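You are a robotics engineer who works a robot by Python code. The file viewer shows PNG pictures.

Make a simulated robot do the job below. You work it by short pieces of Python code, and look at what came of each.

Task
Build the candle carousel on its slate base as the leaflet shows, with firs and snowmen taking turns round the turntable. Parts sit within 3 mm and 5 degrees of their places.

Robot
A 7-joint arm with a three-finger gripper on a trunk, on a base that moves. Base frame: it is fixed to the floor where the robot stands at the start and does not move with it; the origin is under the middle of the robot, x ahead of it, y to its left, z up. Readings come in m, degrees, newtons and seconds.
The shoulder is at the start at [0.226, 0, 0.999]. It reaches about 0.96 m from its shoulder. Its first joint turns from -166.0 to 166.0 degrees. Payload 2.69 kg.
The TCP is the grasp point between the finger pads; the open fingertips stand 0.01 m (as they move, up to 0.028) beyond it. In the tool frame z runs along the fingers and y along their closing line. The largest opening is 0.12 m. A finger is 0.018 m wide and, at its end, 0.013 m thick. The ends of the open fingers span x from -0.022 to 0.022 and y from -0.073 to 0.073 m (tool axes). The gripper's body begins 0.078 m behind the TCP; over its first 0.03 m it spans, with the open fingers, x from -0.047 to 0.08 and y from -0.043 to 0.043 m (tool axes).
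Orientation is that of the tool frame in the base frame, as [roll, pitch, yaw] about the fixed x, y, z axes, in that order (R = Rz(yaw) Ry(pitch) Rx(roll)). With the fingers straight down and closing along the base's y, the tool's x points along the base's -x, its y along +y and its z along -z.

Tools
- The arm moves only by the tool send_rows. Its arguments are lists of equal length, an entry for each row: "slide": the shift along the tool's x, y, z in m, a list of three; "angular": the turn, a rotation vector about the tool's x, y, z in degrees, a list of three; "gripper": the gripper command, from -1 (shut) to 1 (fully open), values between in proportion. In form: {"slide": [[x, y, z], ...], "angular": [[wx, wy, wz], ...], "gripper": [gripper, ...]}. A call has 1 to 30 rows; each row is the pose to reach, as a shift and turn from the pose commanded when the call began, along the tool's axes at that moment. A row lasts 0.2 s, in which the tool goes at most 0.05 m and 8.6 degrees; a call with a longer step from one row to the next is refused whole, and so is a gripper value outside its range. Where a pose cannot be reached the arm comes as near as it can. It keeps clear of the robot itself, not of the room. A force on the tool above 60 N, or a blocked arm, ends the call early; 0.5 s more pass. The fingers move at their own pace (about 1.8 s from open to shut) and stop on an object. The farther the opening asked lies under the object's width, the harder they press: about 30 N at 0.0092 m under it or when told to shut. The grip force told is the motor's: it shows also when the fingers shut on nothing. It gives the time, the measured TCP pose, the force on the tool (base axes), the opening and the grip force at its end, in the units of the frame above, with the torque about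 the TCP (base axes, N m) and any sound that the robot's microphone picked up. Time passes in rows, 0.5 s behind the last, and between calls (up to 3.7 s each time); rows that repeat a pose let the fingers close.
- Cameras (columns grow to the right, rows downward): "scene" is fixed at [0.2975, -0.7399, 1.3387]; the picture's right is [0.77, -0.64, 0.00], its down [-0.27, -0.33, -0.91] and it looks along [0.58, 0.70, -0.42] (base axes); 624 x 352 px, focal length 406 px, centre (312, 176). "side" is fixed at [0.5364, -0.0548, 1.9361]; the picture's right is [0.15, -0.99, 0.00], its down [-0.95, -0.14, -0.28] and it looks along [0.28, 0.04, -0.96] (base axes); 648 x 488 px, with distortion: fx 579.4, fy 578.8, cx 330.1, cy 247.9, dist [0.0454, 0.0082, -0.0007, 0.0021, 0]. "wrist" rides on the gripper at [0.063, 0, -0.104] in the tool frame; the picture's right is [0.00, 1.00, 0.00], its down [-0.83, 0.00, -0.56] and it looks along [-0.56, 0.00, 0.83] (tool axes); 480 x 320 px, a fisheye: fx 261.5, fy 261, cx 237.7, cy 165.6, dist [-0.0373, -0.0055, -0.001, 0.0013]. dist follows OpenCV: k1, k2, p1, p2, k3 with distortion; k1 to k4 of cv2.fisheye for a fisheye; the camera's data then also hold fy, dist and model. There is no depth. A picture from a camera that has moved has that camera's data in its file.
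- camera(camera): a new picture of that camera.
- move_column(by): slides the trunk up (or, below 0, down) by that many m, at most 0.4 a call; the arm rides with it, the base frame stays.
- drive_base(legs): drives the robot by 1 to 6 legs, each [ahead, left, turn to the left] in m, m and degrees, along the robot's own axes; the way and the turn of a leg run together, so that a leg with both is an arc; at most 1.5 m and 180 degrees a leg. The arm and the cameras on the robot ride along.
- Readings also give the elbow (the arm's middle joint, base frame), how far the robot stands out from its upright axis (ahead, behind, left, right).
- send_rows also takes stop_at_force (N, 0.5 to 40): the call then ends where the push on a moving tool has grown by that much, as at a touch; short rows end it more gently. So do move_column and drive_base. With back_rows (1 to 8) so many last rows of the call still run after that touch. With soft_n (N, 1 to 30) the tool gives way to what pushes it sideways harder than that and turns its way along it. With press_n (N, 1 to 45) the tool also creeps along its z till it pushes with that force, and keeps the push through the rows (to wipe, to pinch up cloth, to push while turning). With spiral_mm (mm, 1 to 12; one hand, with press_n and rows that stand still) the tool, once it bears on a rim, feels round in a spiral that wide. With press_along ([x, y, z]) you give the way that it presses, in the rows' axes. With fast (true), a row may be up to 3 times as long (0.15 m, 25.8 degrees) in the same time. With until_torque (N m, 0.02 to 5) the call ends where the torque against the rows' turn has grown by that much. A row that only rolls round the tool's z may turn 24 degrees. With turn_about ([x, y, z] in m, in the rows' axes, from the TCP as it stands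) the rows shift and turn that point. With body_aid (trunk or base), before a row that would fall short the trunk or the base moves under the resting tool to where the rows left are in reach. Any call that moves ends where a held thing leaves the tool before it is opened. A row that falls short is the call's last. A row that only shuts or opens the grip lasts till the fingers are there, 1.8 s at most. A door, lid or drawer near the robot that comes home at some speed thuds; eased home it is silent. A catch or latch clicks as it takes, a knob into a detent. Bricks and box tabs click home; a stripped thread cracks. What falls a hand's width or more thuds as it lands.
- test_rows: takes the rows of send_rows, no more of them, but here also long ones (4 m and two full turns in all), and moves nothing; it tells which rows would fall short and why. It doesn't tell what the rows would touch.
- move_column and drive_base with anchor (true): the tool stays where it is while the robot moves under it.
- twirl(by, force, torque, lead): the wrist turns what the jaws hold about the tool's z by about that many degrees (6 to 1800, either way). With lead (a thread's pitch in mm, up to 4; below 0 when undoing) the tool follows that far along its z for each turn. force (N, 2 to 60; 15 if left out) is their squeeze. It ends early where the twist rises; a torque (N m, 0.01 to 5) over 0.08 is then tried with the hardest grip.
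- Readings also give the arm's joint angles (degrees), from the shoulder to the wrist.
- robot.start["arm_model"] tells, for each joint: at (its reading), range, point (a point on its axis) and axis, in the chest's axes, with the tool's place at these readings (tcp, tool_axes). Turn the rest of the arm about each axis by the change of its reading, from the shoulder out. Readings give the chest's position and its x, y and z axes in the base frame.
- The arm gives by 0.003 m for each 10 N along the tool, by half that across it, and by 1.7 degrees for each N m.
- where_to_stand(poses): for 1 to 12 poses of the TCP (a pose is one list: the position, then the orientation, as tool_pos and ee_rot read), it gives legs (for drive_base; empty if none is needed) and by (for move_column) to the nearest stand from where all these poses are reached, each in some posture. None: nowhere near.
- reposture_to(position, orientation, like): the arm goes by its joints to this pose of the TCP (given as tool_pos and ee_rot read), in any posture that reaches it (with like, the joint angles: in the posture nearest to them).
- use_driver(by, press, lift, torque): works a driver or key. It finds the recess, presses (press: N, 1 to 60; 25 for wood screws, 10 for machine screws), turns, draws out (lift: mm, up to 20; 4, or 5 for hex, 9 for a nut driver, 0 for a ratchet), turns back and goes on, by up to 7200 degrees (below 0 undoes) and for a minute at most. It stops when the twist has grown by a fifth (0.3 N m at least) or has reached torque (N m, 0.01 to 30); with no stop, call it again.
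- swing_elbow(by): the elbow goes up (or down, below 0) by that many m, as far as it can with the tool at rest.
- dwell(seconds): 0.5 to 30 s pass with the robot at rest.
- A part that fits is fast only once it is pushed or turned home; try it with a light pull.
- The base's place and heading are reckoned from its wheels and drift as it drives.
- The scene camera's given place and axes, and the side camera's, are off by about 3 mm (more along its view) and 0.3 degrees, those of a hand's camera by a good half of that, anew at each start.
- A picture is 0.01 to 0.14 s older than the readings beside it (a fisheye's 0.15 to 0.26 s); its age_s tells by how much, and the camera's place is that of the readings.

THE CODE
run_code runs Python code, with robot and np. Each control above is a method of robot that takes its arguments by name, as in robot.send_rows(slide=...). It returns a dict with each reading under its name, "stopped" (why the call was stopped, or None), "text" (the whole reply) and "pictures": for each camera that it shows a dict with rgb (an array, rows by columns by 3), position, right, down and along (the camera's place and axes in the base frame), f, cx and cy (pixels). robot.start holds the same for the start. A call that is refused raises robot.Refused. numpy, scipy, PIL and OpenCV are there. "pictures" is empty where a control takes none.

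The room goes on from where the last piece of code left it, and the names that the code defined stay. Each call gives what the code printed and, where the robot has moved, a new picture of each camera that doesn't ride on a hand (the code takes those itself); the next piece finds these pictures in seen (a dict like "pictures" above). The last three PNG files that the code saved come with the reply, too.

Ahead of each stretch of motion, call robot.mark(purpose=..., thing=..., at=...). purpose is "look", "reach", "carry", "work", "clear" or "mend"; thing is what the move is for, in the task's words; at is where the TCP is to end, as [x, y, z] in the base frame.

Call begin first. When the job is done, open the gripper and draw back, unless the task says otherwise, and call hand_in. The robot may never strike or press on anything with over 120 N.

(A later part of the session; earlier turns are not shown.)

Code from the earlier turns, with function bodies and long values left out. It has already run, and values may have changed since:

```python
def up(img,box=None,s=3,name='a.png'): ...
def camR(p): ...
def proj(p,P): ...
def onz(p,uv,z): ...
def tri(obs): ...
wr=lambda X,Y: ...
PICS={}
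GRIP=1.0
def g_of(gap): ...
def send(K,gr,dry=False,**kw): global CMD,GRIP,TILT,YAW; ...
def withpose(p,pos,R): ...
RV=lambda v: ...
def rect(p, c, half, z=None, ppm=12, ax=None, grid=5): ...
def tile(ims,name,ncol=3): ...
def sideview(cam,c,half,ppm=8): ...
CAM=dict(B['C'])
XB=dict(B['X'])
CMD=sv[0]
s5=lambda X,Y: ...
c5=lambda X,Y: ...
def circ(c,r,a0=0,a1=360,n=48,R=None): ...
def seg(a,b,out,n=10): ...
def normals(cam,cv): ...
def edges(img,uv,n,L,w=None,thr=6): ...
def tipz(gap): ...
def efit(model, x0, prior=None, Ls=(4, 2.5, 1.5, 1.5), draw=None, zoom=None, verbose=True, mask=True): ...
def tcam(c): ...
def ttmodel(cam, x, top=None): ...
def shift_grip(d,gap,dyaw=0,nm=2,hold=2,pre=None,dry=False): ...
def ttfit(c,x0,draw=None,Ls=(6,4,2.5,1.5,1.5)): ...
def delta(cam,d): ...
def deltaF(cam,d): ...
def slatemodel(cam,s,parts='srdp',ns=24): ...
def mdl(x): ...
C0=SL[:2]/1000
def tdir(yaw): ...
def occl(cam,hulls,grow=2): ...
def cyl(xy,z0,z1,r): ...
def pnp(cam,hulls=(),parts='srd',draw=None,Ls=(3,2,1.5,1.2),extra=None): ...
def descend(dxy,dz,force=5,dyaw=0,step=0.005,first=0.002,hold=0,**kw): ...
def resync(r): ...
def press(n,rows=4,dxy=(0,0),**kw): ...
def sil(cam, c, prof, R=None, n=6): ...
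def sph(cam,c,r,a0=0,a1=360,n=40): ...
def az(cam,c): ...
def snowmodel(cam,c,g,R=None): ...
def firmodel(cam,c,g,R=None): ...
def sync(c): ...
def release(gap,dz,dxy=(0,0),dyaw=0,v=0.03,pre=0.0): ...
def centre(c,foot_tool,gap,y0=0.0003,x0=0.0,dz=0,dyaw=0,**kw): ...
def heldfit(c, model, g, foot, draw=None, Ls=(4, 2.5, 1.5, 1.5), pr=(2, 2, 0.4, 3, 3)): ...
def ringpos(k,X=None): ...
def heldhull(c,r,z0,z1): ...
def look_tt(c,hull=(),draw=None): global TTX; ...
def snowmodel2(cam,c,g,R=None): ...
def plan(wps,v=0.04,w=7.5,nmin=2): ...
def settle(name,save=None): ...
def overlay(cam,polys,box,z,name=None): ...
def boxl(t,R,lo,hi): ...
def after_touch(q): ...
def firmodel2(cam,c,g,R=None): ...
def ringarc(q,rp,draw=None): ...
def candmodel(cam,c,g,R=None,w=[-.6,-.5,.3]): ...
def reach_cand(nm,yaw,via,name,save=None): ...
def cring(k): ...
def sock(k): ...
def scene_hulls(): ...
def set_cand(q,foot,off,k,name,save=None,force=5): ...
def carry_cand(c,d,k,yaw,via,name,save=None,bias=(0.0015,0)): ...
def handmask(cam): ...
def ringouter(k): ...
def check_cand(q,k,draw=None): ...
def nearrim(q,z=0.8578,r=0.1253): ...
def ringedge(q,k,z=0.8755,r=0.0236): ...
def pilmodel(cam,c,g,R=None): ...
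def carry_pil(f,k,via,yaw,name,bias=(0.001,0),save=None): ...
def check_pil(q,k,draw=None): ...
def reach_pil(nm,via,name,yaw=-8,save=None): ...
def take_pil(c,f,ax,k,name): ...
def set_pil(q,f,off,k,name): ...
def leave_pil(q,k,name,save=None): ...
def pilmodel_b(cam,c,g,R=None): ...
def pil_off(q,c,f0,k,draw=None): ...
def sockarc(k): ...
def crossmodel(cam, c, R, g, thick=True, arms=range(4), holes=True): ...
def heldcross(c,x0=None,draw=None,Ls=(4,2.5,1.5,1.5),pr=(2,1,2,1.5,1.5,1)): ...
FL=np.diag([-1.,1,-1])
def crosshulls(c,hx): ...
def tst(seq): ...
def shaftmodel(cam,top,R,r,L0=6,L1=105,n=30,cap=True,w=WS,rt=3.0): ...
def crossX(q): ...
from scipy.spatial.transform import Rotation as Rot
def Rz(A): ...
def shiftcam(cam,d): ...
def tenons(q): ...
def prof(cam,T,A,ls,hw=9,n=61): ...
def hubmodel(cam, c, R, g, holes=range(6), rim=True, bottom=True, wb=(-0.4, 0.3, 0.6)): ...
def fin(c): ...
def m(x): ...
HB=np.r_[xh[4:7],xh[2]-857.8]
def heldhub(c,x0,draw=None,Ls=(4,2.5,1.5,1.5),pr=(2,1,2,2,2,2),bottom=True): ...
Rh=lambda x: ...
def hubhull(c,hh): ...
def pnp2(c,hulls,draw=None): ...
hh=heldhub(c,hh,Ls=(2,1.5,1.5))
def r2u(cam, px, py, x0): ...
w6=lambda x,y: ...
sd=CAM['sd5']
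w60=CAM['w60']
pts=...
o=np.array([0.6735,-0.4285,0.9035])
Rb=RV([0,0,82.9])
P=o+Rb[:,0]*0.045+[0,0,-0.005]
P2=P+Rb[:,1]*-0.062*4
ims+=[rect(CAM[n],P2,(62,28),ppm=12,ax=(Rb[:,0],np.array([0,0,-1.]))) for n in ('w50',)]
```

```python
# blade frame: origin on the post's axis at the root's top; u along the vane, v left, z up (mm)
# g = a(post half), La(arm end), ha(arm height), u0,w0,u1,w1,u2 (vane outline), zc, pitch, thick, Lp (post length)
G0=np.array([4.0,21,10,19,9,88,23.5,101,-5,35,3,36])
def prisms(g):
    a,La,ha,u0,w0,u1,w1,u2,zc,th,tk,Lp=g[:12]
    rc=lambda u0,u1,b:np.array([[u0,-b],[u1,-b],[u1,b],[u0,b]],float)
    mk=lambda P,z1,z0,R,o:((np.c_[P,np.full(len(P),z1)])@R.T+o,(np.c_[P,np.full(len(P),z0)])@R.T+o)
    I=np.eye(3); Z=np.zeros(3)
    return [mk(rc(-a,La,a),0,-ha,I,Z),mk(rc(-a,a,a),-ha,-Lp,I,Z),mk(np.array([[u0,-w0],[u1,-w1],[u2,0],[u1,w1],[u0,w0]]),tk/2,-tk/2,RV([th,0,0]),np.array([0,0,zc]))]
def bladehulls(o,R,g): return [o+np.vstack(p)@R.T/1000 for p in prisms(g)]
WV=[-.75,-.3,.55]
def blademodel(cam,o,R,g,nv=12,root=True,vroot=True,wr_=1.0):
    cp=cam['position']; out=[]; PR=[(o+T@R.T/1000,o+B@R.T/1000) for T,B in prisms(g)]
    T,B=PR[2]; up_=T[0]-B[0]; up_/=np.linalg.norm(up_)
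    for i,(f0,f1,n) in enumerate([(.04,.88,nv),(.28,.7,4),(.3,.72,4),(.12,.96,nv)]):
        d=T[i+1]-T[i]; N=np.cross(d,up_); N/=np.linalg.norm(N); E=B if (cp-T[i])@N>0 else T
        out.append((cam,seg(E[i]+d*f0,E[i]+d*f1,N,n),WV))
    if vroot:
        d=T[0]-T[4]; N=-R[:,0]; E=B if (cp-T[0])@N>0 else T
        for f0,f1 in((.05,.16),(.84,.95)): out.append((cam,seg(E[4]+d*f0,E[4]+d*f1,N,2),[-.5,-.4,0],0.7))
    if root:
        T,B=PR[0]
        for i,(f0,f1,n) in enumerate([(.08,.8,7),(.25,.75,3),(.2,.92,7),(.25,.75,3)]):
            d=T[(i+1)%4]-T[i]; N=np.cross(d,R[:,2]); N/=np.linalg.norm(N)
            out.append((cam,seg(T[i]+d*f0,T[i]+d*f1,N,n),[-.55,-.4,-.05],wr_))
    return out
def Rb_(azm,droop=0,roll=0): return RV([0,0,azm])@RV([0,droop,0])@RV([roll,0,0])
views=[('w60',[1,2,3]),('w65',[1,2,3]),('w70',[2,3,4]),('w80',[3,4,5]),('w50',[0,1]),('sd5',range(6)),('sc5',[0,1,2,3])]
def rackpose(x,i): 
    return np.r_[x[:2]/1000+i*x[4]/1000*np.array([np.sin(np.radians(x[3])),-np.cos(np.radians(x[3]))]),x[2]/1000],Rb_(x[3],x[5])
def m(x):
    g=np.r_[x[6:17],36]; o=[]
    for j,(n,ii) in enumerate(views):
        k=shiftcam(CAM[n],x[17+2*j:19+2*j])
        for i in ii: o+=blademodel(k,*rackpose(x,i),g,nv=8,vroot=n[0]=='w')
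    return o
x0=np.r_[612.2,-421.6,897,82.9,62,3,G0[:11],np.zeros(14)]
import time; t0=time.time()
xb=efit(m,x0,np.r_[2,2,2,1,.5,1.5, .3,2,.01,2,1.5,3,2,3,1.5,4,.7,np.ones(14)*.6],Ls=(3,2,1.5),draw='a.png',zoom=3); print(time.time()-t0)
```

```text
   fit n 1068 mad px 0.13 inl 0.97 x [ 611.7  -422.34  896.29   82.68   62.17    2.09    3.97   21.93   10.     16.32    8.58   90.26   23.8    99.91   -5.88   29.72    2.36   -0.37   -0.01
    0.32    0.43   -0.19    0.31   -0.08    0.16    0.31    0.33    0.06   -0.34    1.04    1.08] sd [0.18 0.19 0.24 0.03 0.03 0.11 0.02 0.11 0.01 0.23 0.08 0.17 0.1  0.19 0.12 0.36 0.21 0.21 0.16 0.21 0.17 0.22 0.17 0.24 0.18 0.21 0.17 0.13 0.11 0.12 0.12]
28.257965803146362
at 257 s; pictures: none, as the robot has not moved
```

```python
GB=np.r_[xb[6:17],36]
def bladepolys(o,R,g):
    L=[]
    for T,B in prisms(g):
        T=o+T@R.T/1000; B=o+B@R.T/1000; L+=[np.vstack([T,T[:1]])]+[np.array([a,b]) for a,b in zip(T,B)]
    return L
ims=[]
for j,i in ((0,1),(1,2),(2,2),(3,3),(5,2),(6,1)):
    n=views[j][0]; k=shiftcam(CAM[n],xb[17+2*j:19+2*j]); o,R=rackpose(xb,i); u=proj(k,o+R@[0.012,0,-0.005])[0].astype(int); h=18 if n[0]=='w' else 12
    b=(max(0,u[0]-h),max(0,u[1]-h),u[0]+h,u[1]+h); ims.append(overlay(k,bladepolys(o,R,GB),b,504//(2*h)))
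tile(ims,'a.png',3)
up(PICS['w86']['rgb'],(0,0,120,100),10,'b.png')
```

```text
at 257 s; pictures: a.png, b.png
```

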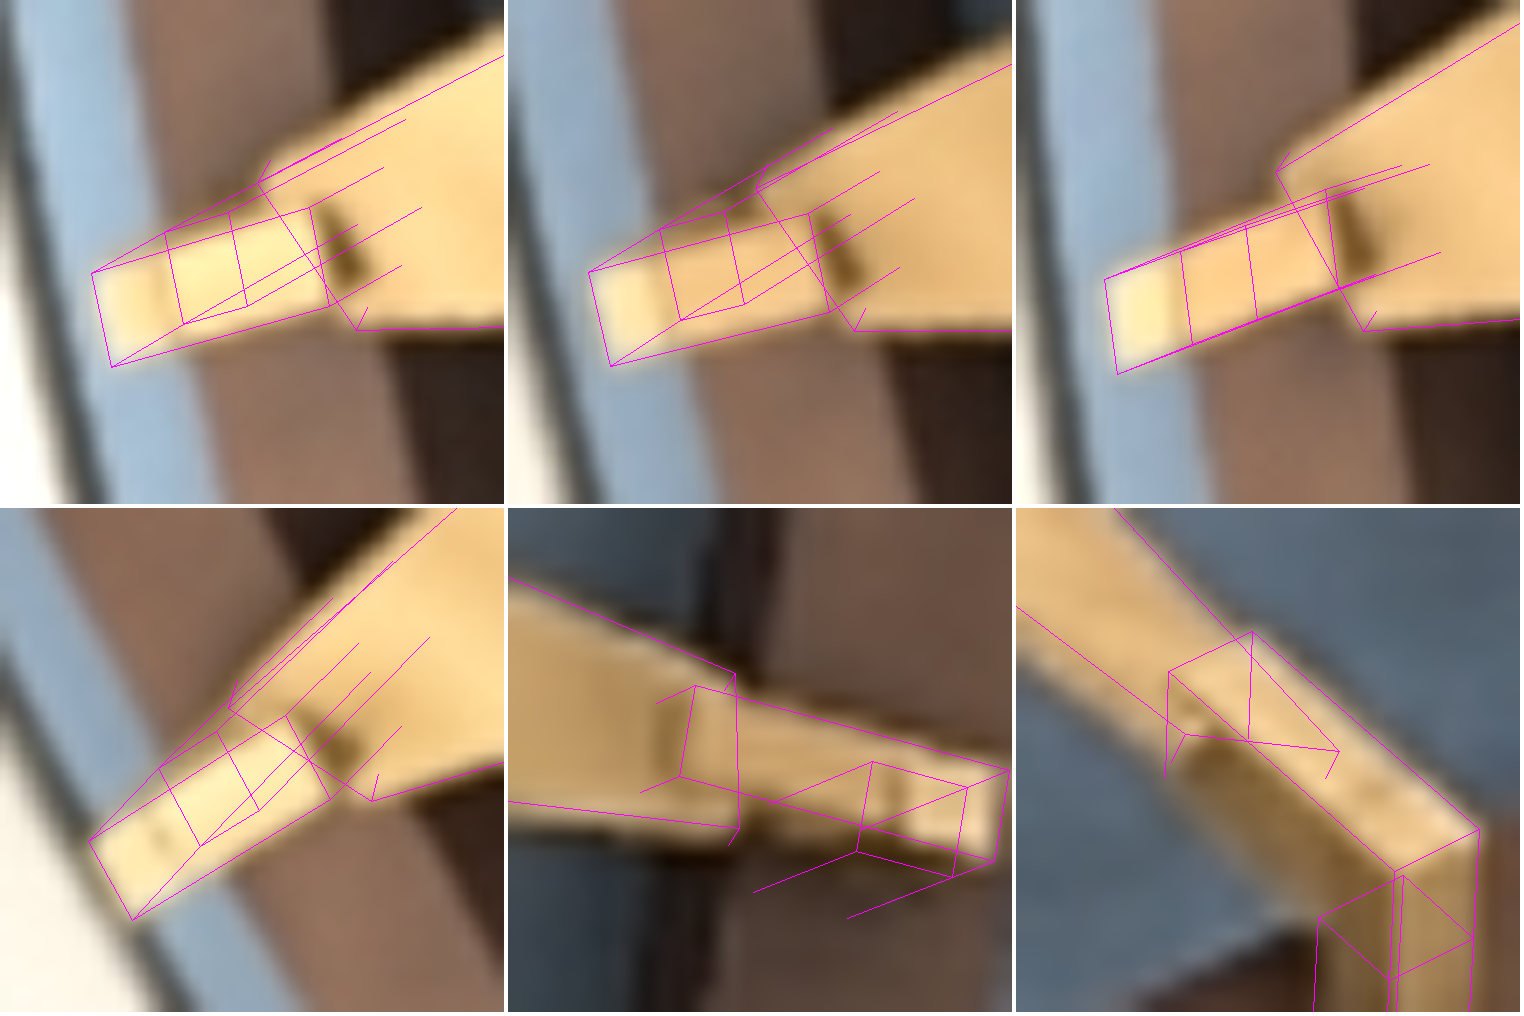

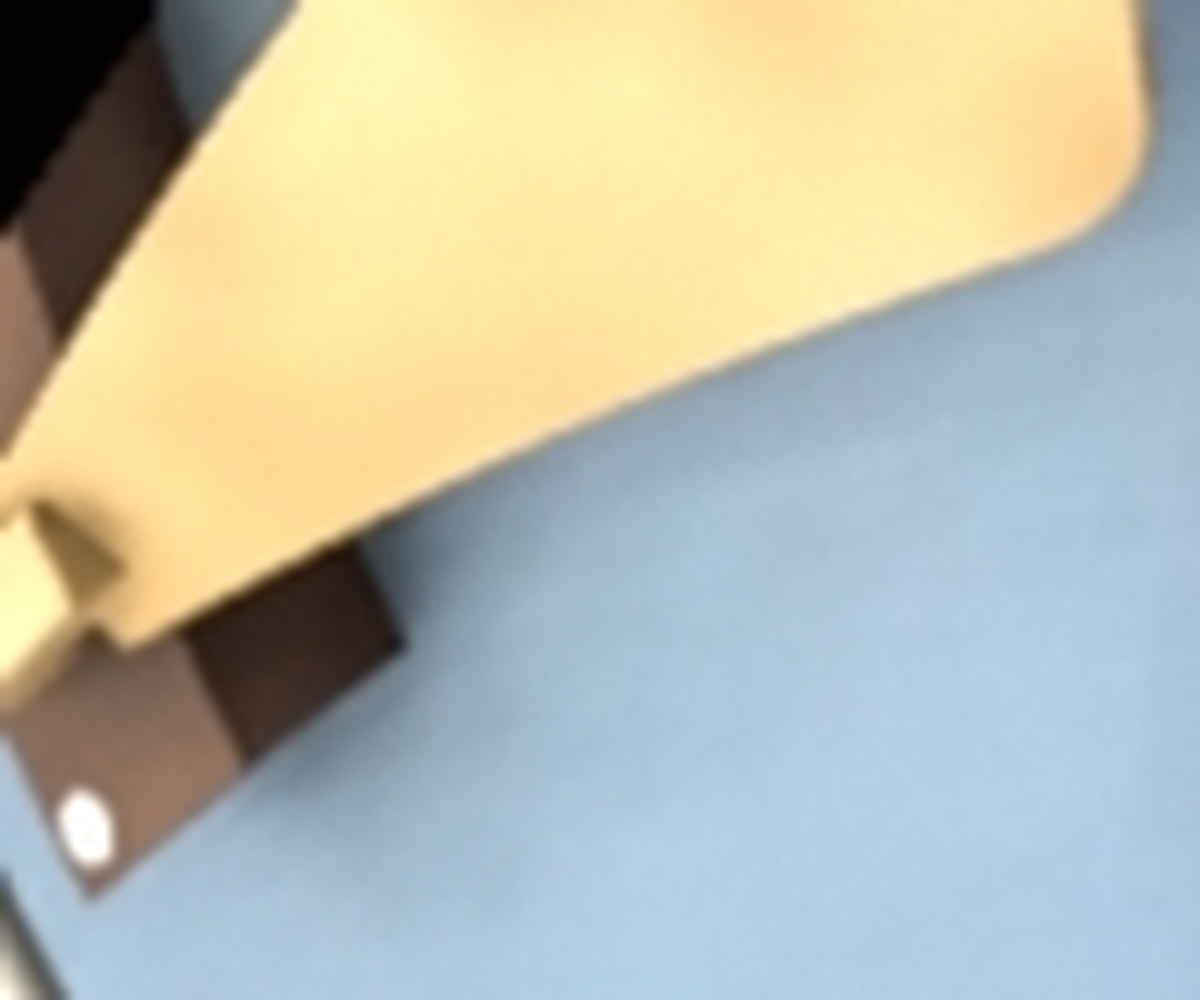

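```python
c87=CAM['w87']; h87=heldhub(c87,hh,Ls=(2,1.5,1.5)); tc=tcam(c87); k=withpose(tc,FL@tc['position'],FL@camR(tc)); Rr=Rh(h87); cc=h87[:3]/1000
def m(x):
    rs,rc,zc,r2,z2=x; a=az(k,cc)
    o=[(k,cv,[-.1,-.7,-.3]) for cv in sil(k,cc,[(rs,3),(rs,14)],Rr,8)]
    o.append((k,circ(cc,rs/1000,a+115,a+245,n=14,R=Rr),[-.1,-.7,-.3]))
    o.append((k,circ(cc+Rr[:,2]*zc/1000,rc/1000,a+75,a+125,n=8,R=Rr),[-.1,-.7,-.3])); o.append((k,circ(cc+Rr[:,2]*zc/1000,rc/1000,a-125,a-75,n=8,R=Rr),[-.1,-.7,-.3]))
    o.append((k,circ(cc+Rr[:,2]*zc/1000,rc/1000,a+140,a+220,n=12,R=Rr),[-.4,-.4,-.2]))
    return o
xf=efit(m,[8.7,10.3,27,0,0],np.array([1,1,3,1,1]),draw='a.png',Ls=(3,2,1.5))
ims=[sideview('sc6',[0.8373,0.2576,1.09],(45,45),ppm=8),sideview('sc3',[1.0335,-0.3435,0.89],(45,45),ppm=8)]
tile(ims,'b.png',2)
```

```text
fit n 124 mad px 0.16 inl 0.98 x [ 1.23  0.1  -6.42 -0.04  8.2  32.48] sd [0.05 0.04 0.1  0.12 0.12 0.09]
   fit n 29 mad px 0.16 inl 0.79 x [ 8.44 10.74 27.51  0.    0.  ] sd [0.06 0.09 0.13 1.   1.  ]
at 257 s; pictures: a.png, b.png
```

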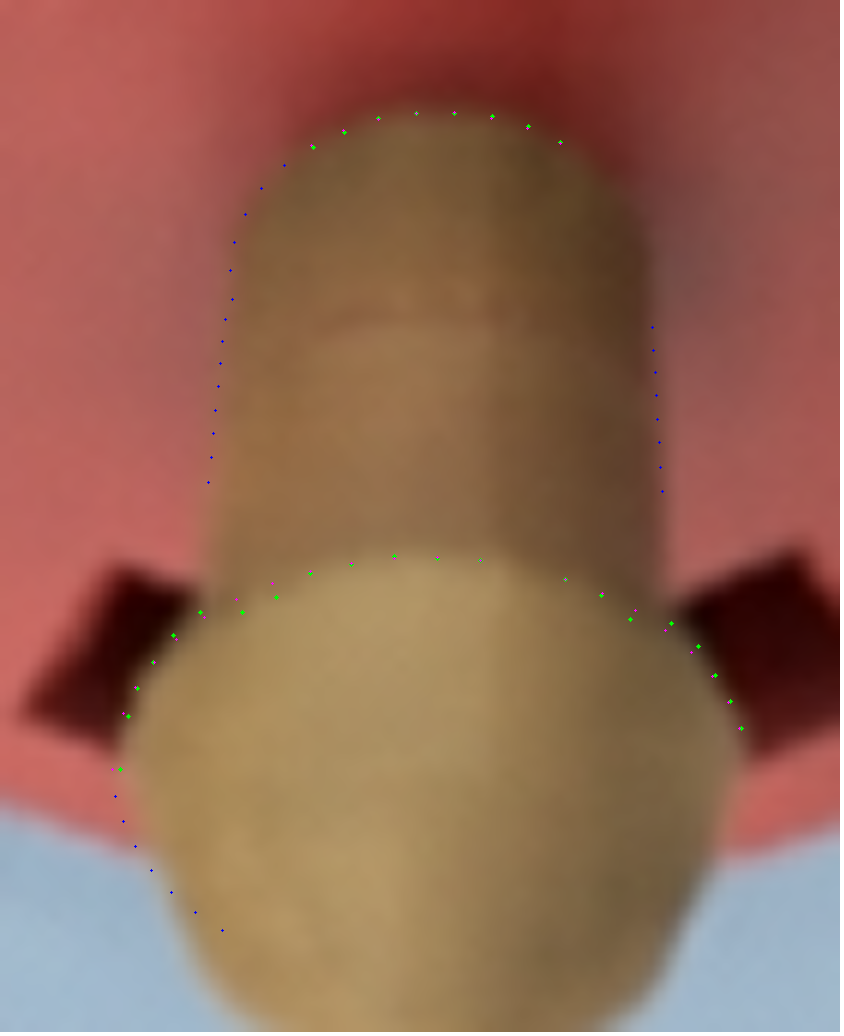

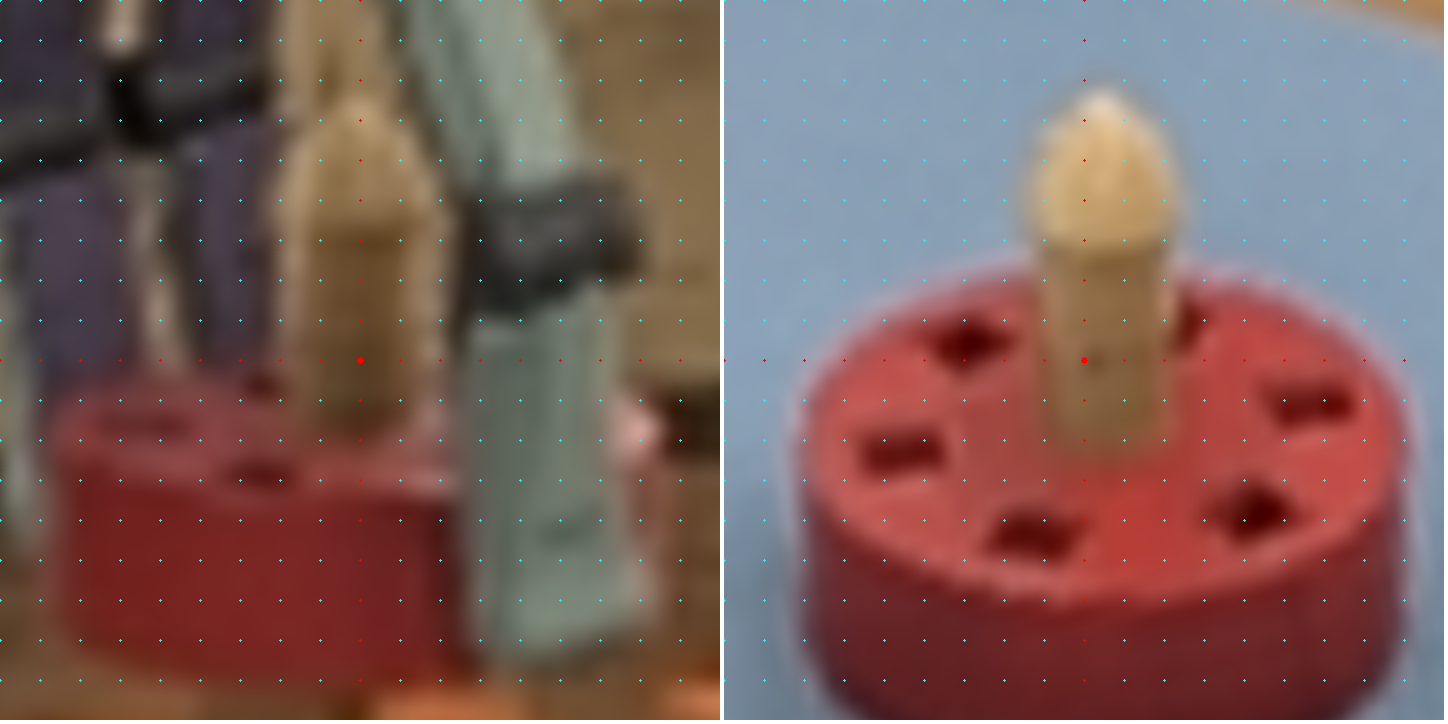

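```python
q=CAM['w90']; after_touch(q); robot.mark(purpose='clear',thing='hub',at=list(np.round(CMD[0]+[0,0,0.07],3)))
release(0.094,0.07)
c=settle('w91',save='a.png')
HUB=np.r_[837.3,256.8,1083.0,0,0,36.8]
def hubH(HUB): return [cyl(HUB[:2]/1000,1.058,1.084,0.039),cyl(HUB[:2]/1000,1.083,1.125,0.011)]
def fithub(q,H0,hulls=(),draw=None,pr=(2,2,.7,.7,.7,4),Ls=(3,2,1.5,1.5),holes=range(6),bottom=True):
    k=dict(q); k['occ']=occl(q,fin(H0[:3]/1000)+list(hulls),2 if q.get('model')=='fisheye' else 1)
    return efit(lambda x:hubmodel(k,x[:3]/1000,Rh(x),HB,holes=holes,bottom=bottom,wb=(-.3,.5,.5)),H0,np.array(pr),Ls=Ls,draw=draw)
q=pnp2(c,hubH(HUB)); CAM['w91']=q; HUB=fithub(q,HUB,draw='b.png'); print(HUB[:2]-C0*1000)
```

```text
t 259.2 stop None p [0.833, 0.2565, 1.1579] rot [180.0, 7.9, -175.7] F [-0.2, 0.1, -0.4] M [0.0, 0.0, -0.01] gap 0.0941 gf 0.0 q [-51.1, 114.2, 63.3, 73.1, -106.9, -113.0, -10.8] chest z 1.0376
    joints allow a turn about the tool's z of: [180.0, -160.0]
    meas-cmd mm [-1.9  0.1 -1.1] deg [-0.01  0.1  -0.22]
    rest F [-0.23, 0.28, -0.19] gap 0.0941
     w91 est-cmd mm [-1.7  0.5 -0.1] deg [-0.02  0.1  -0.22]
   fit n 91 mad px 0.16 inl 0.97 x [-0.36  1.24  0.56  0.05  0.02 -0.05] sd [0.18 0.16 0.16 0.04 0.06 0.04]
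   true-cmd mm [-2.05  1.69  0.45]
   fit n 133 mad px 0.14 inl 0.83 x [ 836.98  257.36 1083.09   -0.17    0.27   36.9 ] sd [0.09 0.05 0.19 0.24 0.23 0.13]
[0.856  0.8333]
at 260 s; pictures: scene, side, a.png, b.png
```

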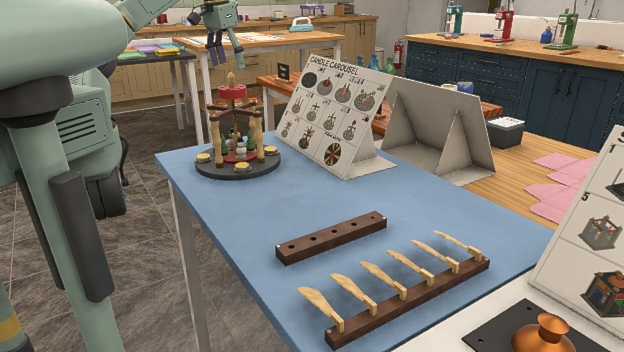

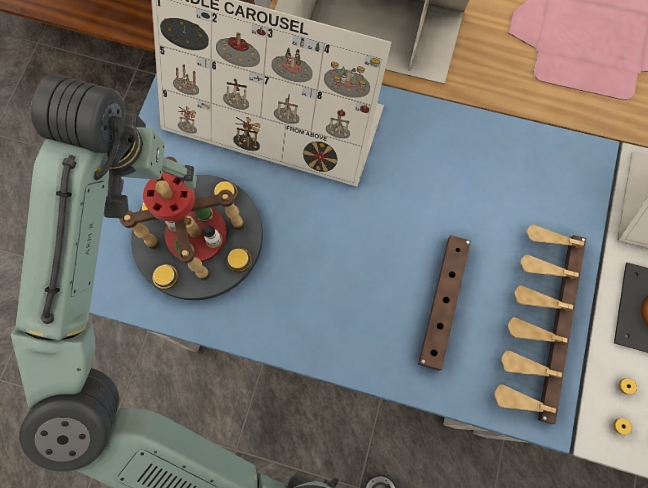

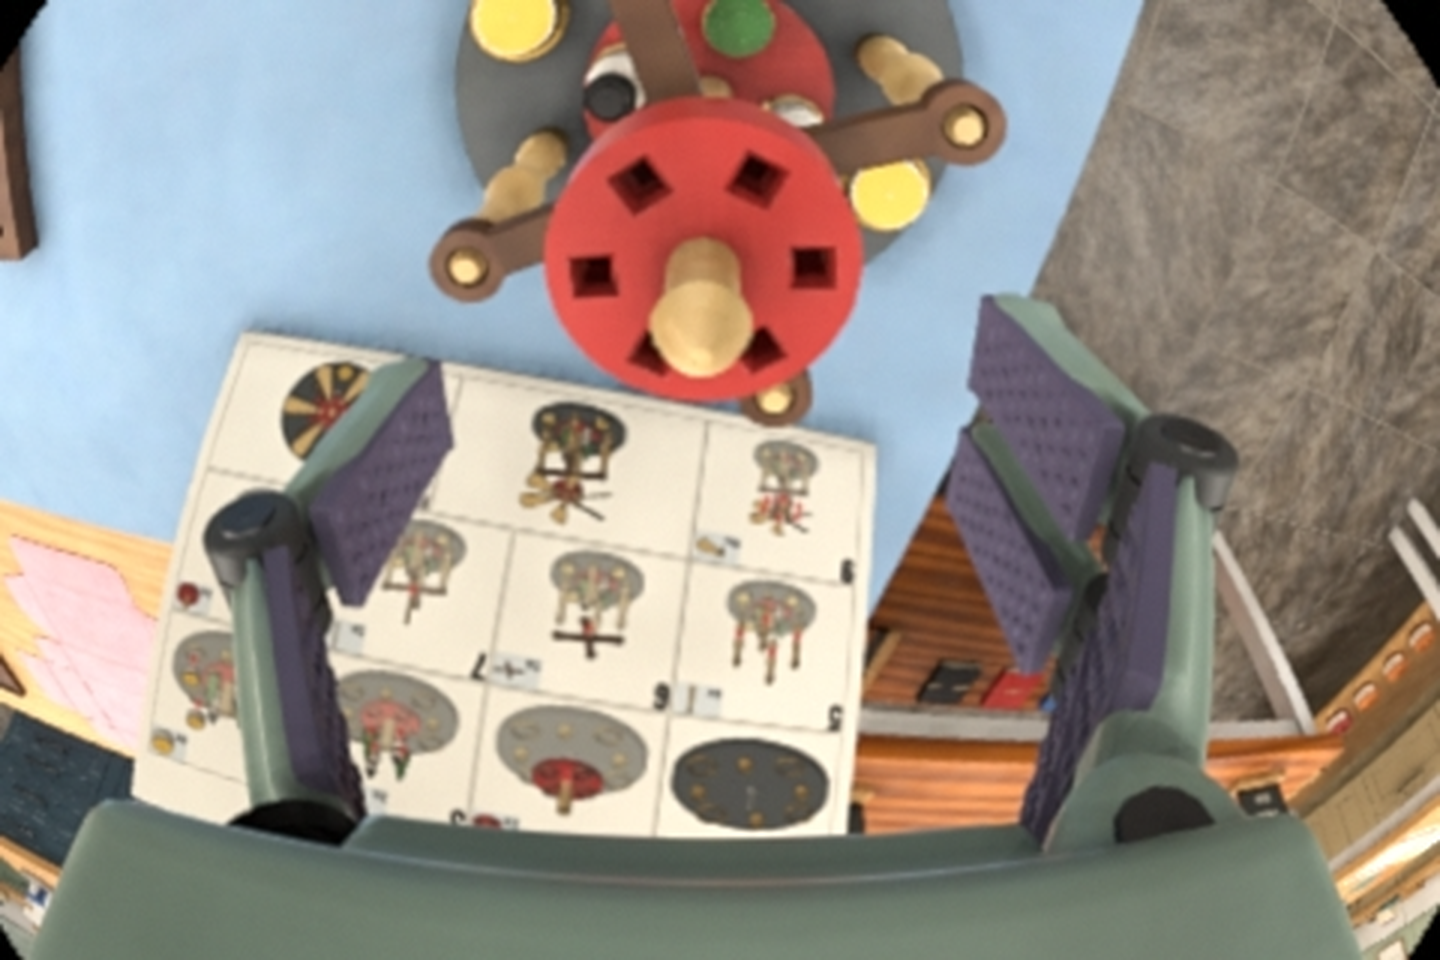

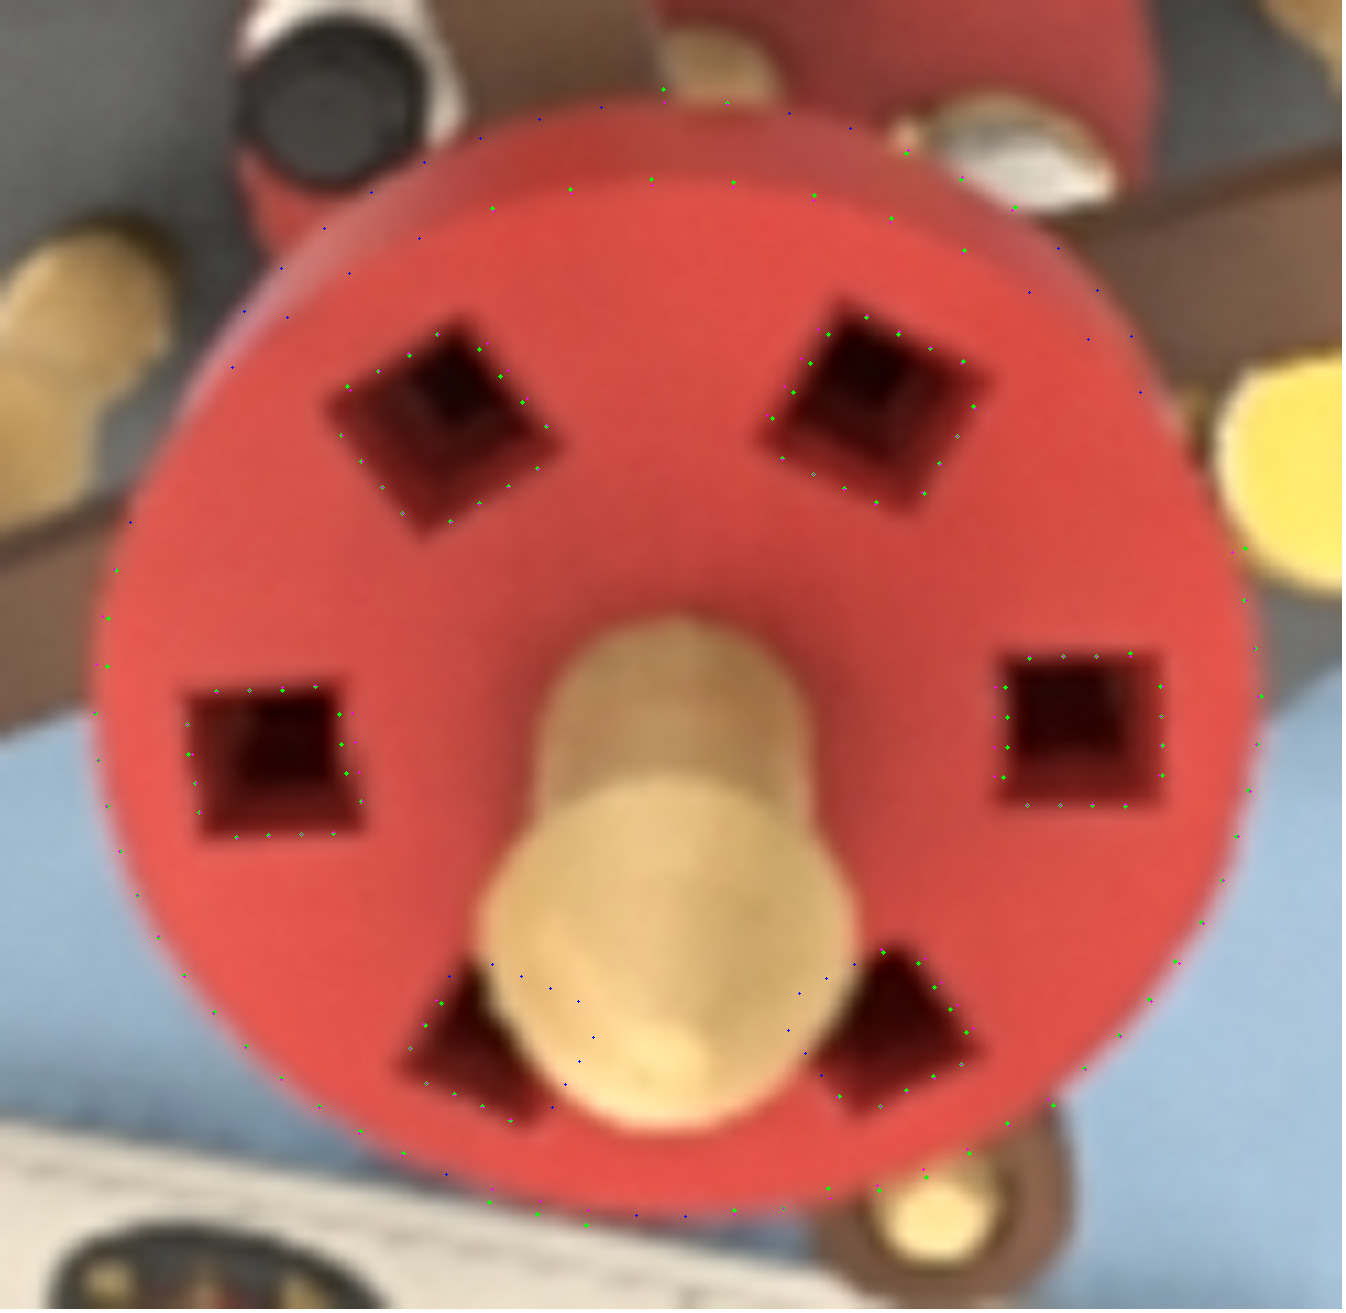

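```python
print('other stand foot',onz(CAM['w80'],wr(180,432),0.858),onz(CAM['w80'],wr(0,470),0.858))
def go2(wps,gap,ndelay=0,dry=False,v=0.04,w=7.8):
    K=plan(wps,v,w); g=[GRIP]*ndelay+[g_of(gap)]*(len(K)-ndelay)
    if dry: return tst([(k[:3],k[3],k[4]) for k in K[np.unique(np.linspace(0,len(K)-1,min(30,len(K))).round().astype(int))]])
    if len(K)<=30: return send(K,g)
    n=len(K)//2; send(K[:n],g[:n]); return send(K[n:],g[n:])
UG,ZG=6.4,-5.3
def grasp_pose(o,R):
    az_=np.degrees(np.arctan2(R[1,0],R[0,0])); dr=np.degrees(np.arcsin(-R[2,0]))
    return o+R@np.array([UG,0,28+ZG])/1000,az_-180,-dr
def reach_blade(i,via,name,ndelay=0,save='a.png'):
    o,R=rackpose(xb,i); p,yw,tl=grasp_pose(o,R); hov=p+[0,0,0.011]
    robot.mark(purpose='reach',thing='blade',at=list(np.round(p,3)))
    wps=via+[(hov+[0,0.012,0.05],yw,tl),(hov+[0,0,0.02],yw,tl),(hov,yw,tl)]
    tx=go2(wps,0.024,dry=True); assert 'every' in tx,tx
    go2(wps,0.024,ndelay); return settle(name,save=save)
c=reach_blade(5,[([0.84,0.10,1.165],-18,-6),([0.89,-0.2,1.12],-62,-3)],'w92',ndelay=4)
```

```text
other stand foot [ 0.9536 -0.5506  0.858 ] [ 0.9259 -0.769   0.858 ]
t 264.7 stop None p [0.9175, -0.4548, 0.9311] rot [-179.9, 2.2, 82.3] F [1.1, 0.2, 0.4] M [0.06, 0.0, -0.02] gap 0.0244 gf 0.0 q [35.8, 101.0, 87.5, 52.8, -98.5, -96.8, 33.7] chest z 1.038
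    joints allow a turn about the tool's z of: [130.0, -210.0]
    meas-cmd mm [-3.4  0.   1.4] deg [-0.09  0.11 -0.38]
    rest F [-0.1, 0.37, 0.46] gap 0.0243
     w92 est-cmd mm [-3.8  0.4  1.3] deg [-0.12  0.18 -0.3 ]
at 265 s; pictures: scene, side, a.png
```

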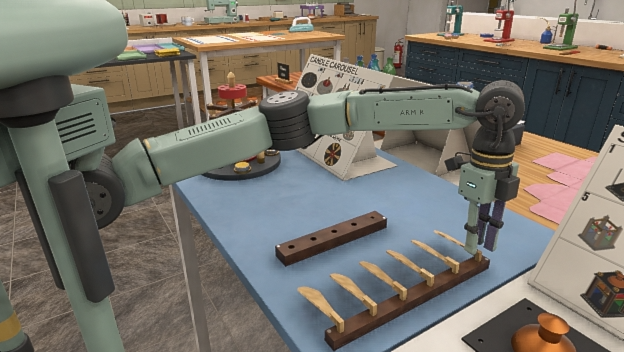

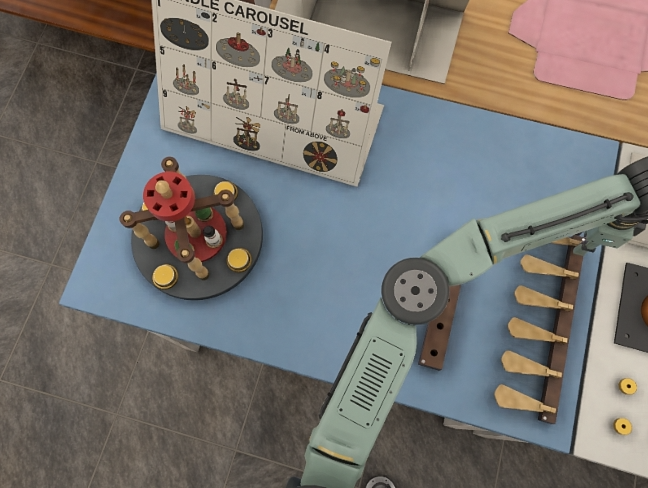

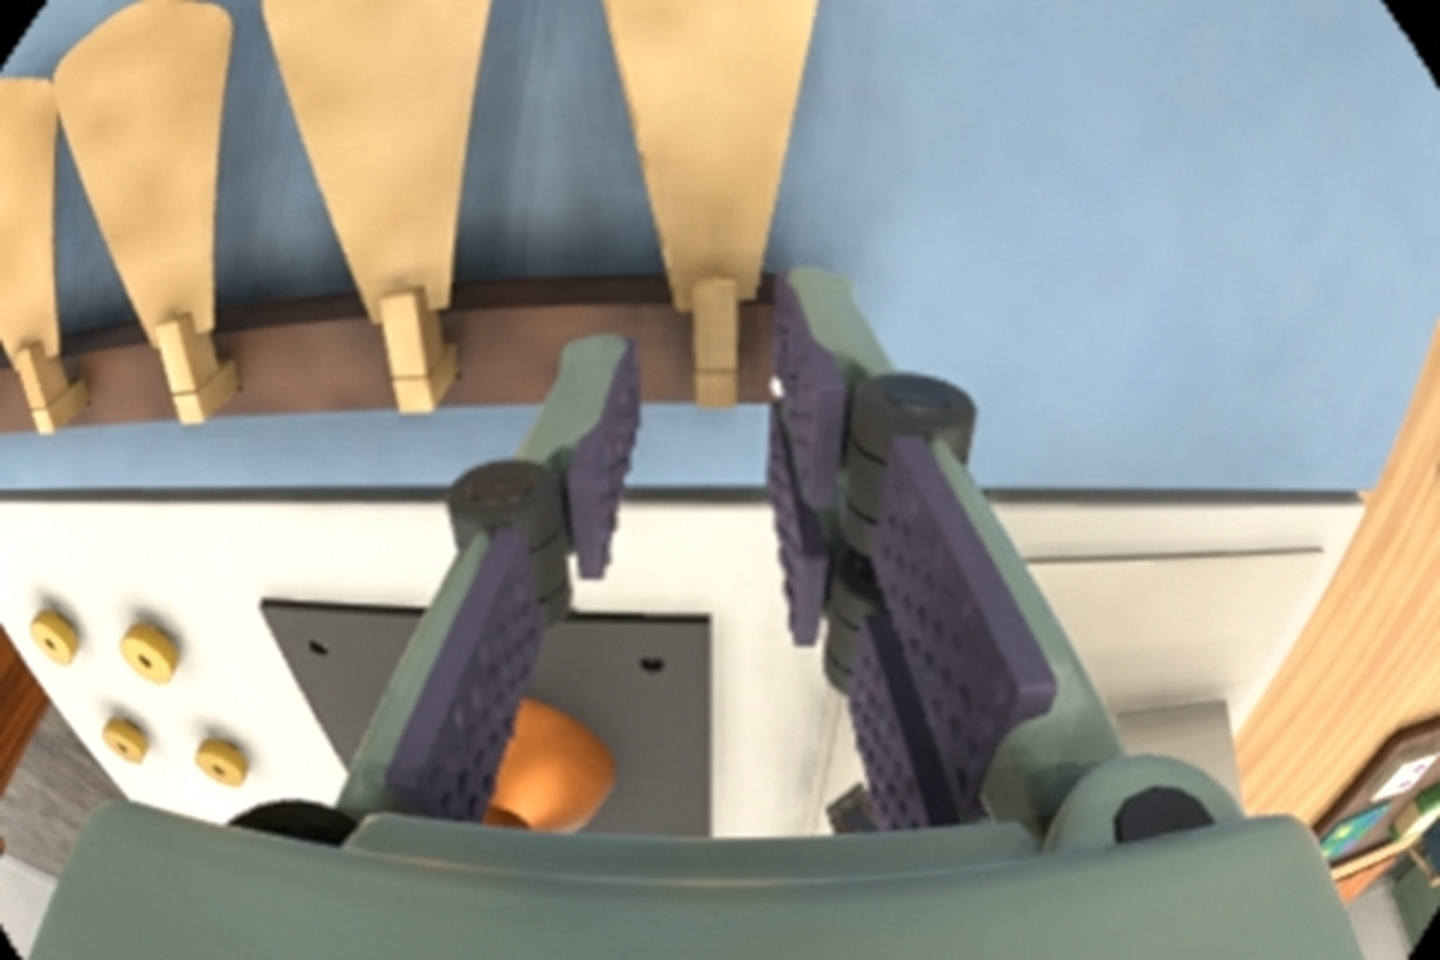

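```python
def blademodel2(cam,o,R,g,nv=14,umax=1.0,vroot=True,side=[-.55,-.4,-.05],seam=True,wv=WV):
    cp=cam['position']; out=[]; PR=[(o+T@R.T/1000,o+B@R.T/1000) for T,B in prisms(g)]
    T,B=PR[2]; up_=T[0]-B[0]; up_/=np.linalg.norm(up_)
    for i,(f0,f1,n) in enumerate([(.04,.88*umax,nv),(.28,.7,4),(.3,.72,4),(1-.88*umax,.96,nv)]):
        d=T[i+1]-T[i]; N=np.cross(d,up_); N/=np.linalg.norm(N); E=B if (cp-T[i])@N>0 else T
        out.append((cam,seg(E[i]+d*f0,E[i]+d*f1,N,n),wv))
    if vroot:
        d=T[0]-T[4]; N=-R[:,0]; E=B if (cp-T[0])@N>0 else T; sv=(cp-o)@R[:,1]
        if sv>-0.03: out.append((cam,seg(E[4]+d*.08,E[4]+d*.16,N,2),[-.5,-.4,0]))
        if sv<0.03: out.append((cam,seg(E[4]+d*.84,E[4]+d*.92,N,2),[-.5,-.4,0]))
    T,B=PR[0]
    for i,(f0,f1,n) in enumerate([(.08,.7,7),(.25,.75,3),(.3,.92,7),(.25,.75,3)]):
        d=T[(i+1)%4]-T[i]; N=np.cross(d,R[:,2]); N/=np.linalg.norm(N)
        if i==1: out.append((cam,seg(T[i]+d*f0,T[i]+d*f1,N,n),[-.4,-.4,-.2],0.6))
        else: out.append((cam,seg(T[i]+d*f0,T[i]+d*f1,N,n),None if i==3 else side))
    if seam: out.append((cam,seg(o+R@np.array([g[0],-2,0])/1000,o+R@np.array([g[0],2,0])/1000,R[:,0],4),('ridge',[-.5,-.4,-.1])))
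    return out
def m(x):
    g=np.r_[x[6:17],36]; o=[]
    for i in (2,3,4,5): o+=blademodel2(c,*rackpose(x,i),g)
    for j,(n,ii) in enumerate([('w70',[2,3]),('w80',[3,4]),('sc5',[2,3])]):
        k=shiftcam(CAM[n],x[17+2*j:19+2*j])
        for i in ii: o+=blademodel(k,*rackpose(x,i),g,nv=6,vroot=False)
    return o
xb2=efit(m,np.r_[xb[:17],np.zeros(6)],np.r_[3,3,1,.5,.2,1.5, .1,2,.01,2,1.5,1,1,1,1.5,3,.7,np.ones(6)*2],Ls=(6,3,2,1.5),draw=None)
GB=np.r_[xb2[6:17],36]
P=[]
for i in(3,4,5): P+=bladepolys(*rackpose(xb2,i),GB)
overlay(c,P,(40,75,270,150),6,'a.png')
up(c['rgb'],(110,80,270,145),9,'b.png')
```

```text
fit n 440 mad px 0.13 inl 0.97 x [ 611.57 -420.92  898.16   82.7    61.86    2.32    3.95   21.78   10.     15.93    8.08   89.75   23.64   99.12   -5.57   29.24    2.25    0.22    0.95
    0.6     0.48    1.69    1.87] sd [0.36 0.11 0.17 0.03 0.07 0.12 0.02 0.11 0.01 0.1  0.05 0.22 0.08 0.25 0.12 0.33 0.21 0.08 0.19 0.08 0.16 0.13 0.14]
at 265 s; pictures: a.png, b.png
```

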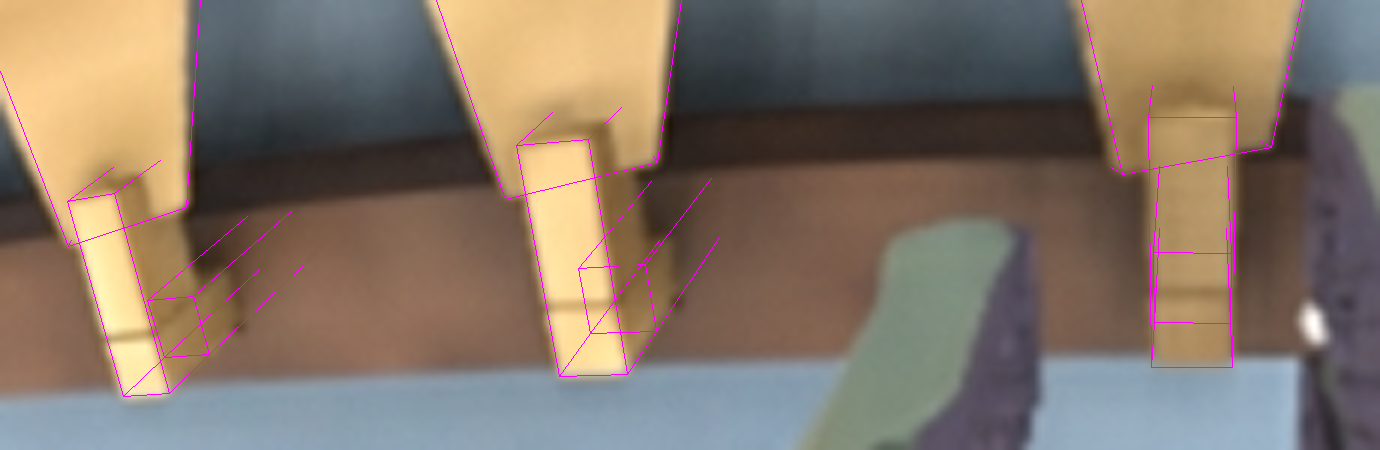

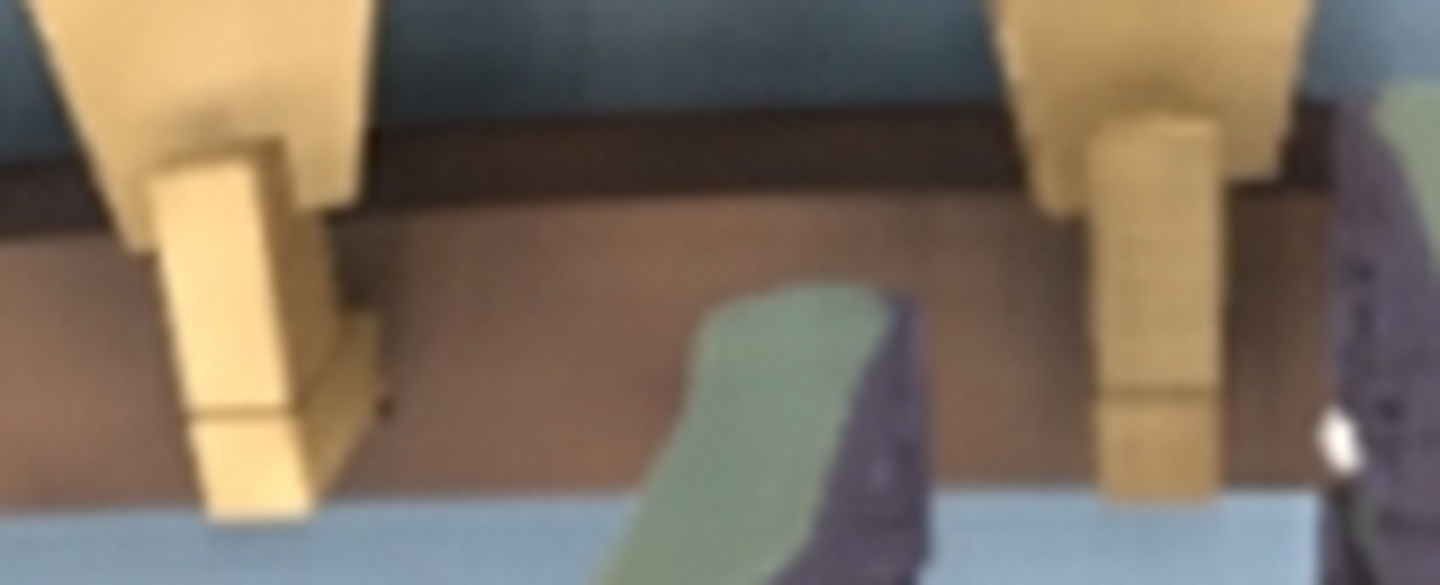

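```python
tc=tcam(c); h=c['gap']/2
P=[np.array([[.009,-h,-.010],[.009,-h,.028],[-.009,-h,.028],[-.009,-h,-.010],[.009,-h,-.010]]),np.array([[.009,-h,.028],[.009,-h-.013,.028]]),
   np.array([[.022,h,-.010],[.022,h,.028],[.004,h,.028],[.004,h,-.010],[.022,h,-.010]]),np.array([[.022,h,.028],[.022,h+.013,.028]]),np.array([[-.022,h,-.010],[-.022,h,.028],[-.004,h,.028],[-.004,h,-.010],[-.022,h,-.010]])]
overlay(tc,P,(170,80,305,225),10,'a.png')
def fitblade(c,o,R,others=(),draw=None,Ls=(3,2,1.5),pr=(2,2,1.5,1,1,1),**kw):
    # pose of one blade (and rigidly its neighbours, for depth); returns o,R
    def pose(x): return o+x[:3]/1000,R@RV(x[3:6])
    def m(x):
        o1,R1=pose(x); L=blademodel2(c,o1,R1,GB,**kw)
        for j in others: L+=blademodel2(c,o1-j*0.062*R1[:,1],R1,GB)
        return L
    return pose(efit(m,np.zeros(6),np.array(pr),Ls=Ls,draw=draw))
def intool(c,o,R):
    t,Rt=c['true']; B=R.T@(t-o)*1000; E=np.degrees(Rot.from_matrix(R.T@Rt@np.diag([1,-1,-1.])).as_rotvec()); print('   TCP in blade frame u,v,tip z',np.round(B-[0,0,28],2),'rot',np.round(E,2)); return B,E
o,R=fitblade(c,*rackpose(xb2,5),others=(-1,-2)); intool(c,o,R)
o1,R1=fitblade(c,*rackpose(xb2,5)); intool(c,o1,R1)
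```

```text
fit n 160 mad px 0.11 inl 0.99 x [-0.05 -0.21 -0.59  0.18  0.22 -0.01] sd [0.05 0.1  0.18 0.08 0.11 0.05]
   TCP in blade frame u,v,tip z [4.33 2.03 5.71] rot [-0.01 -0.31 -0.3 ]
   fit n 52 mad px 0.08 inl 0.96 x [-0.05  0.   -0.33  0.03  0.07 -0.03] sd [0.07 0.31 0.64 0.49 0.58 0.1 ]
   TCP in blade frame u,v,tip z [4.21 1.91 5.44] rot [ 0.15 -0.16 -0.28]
at 265 s; pictures: a.png
```

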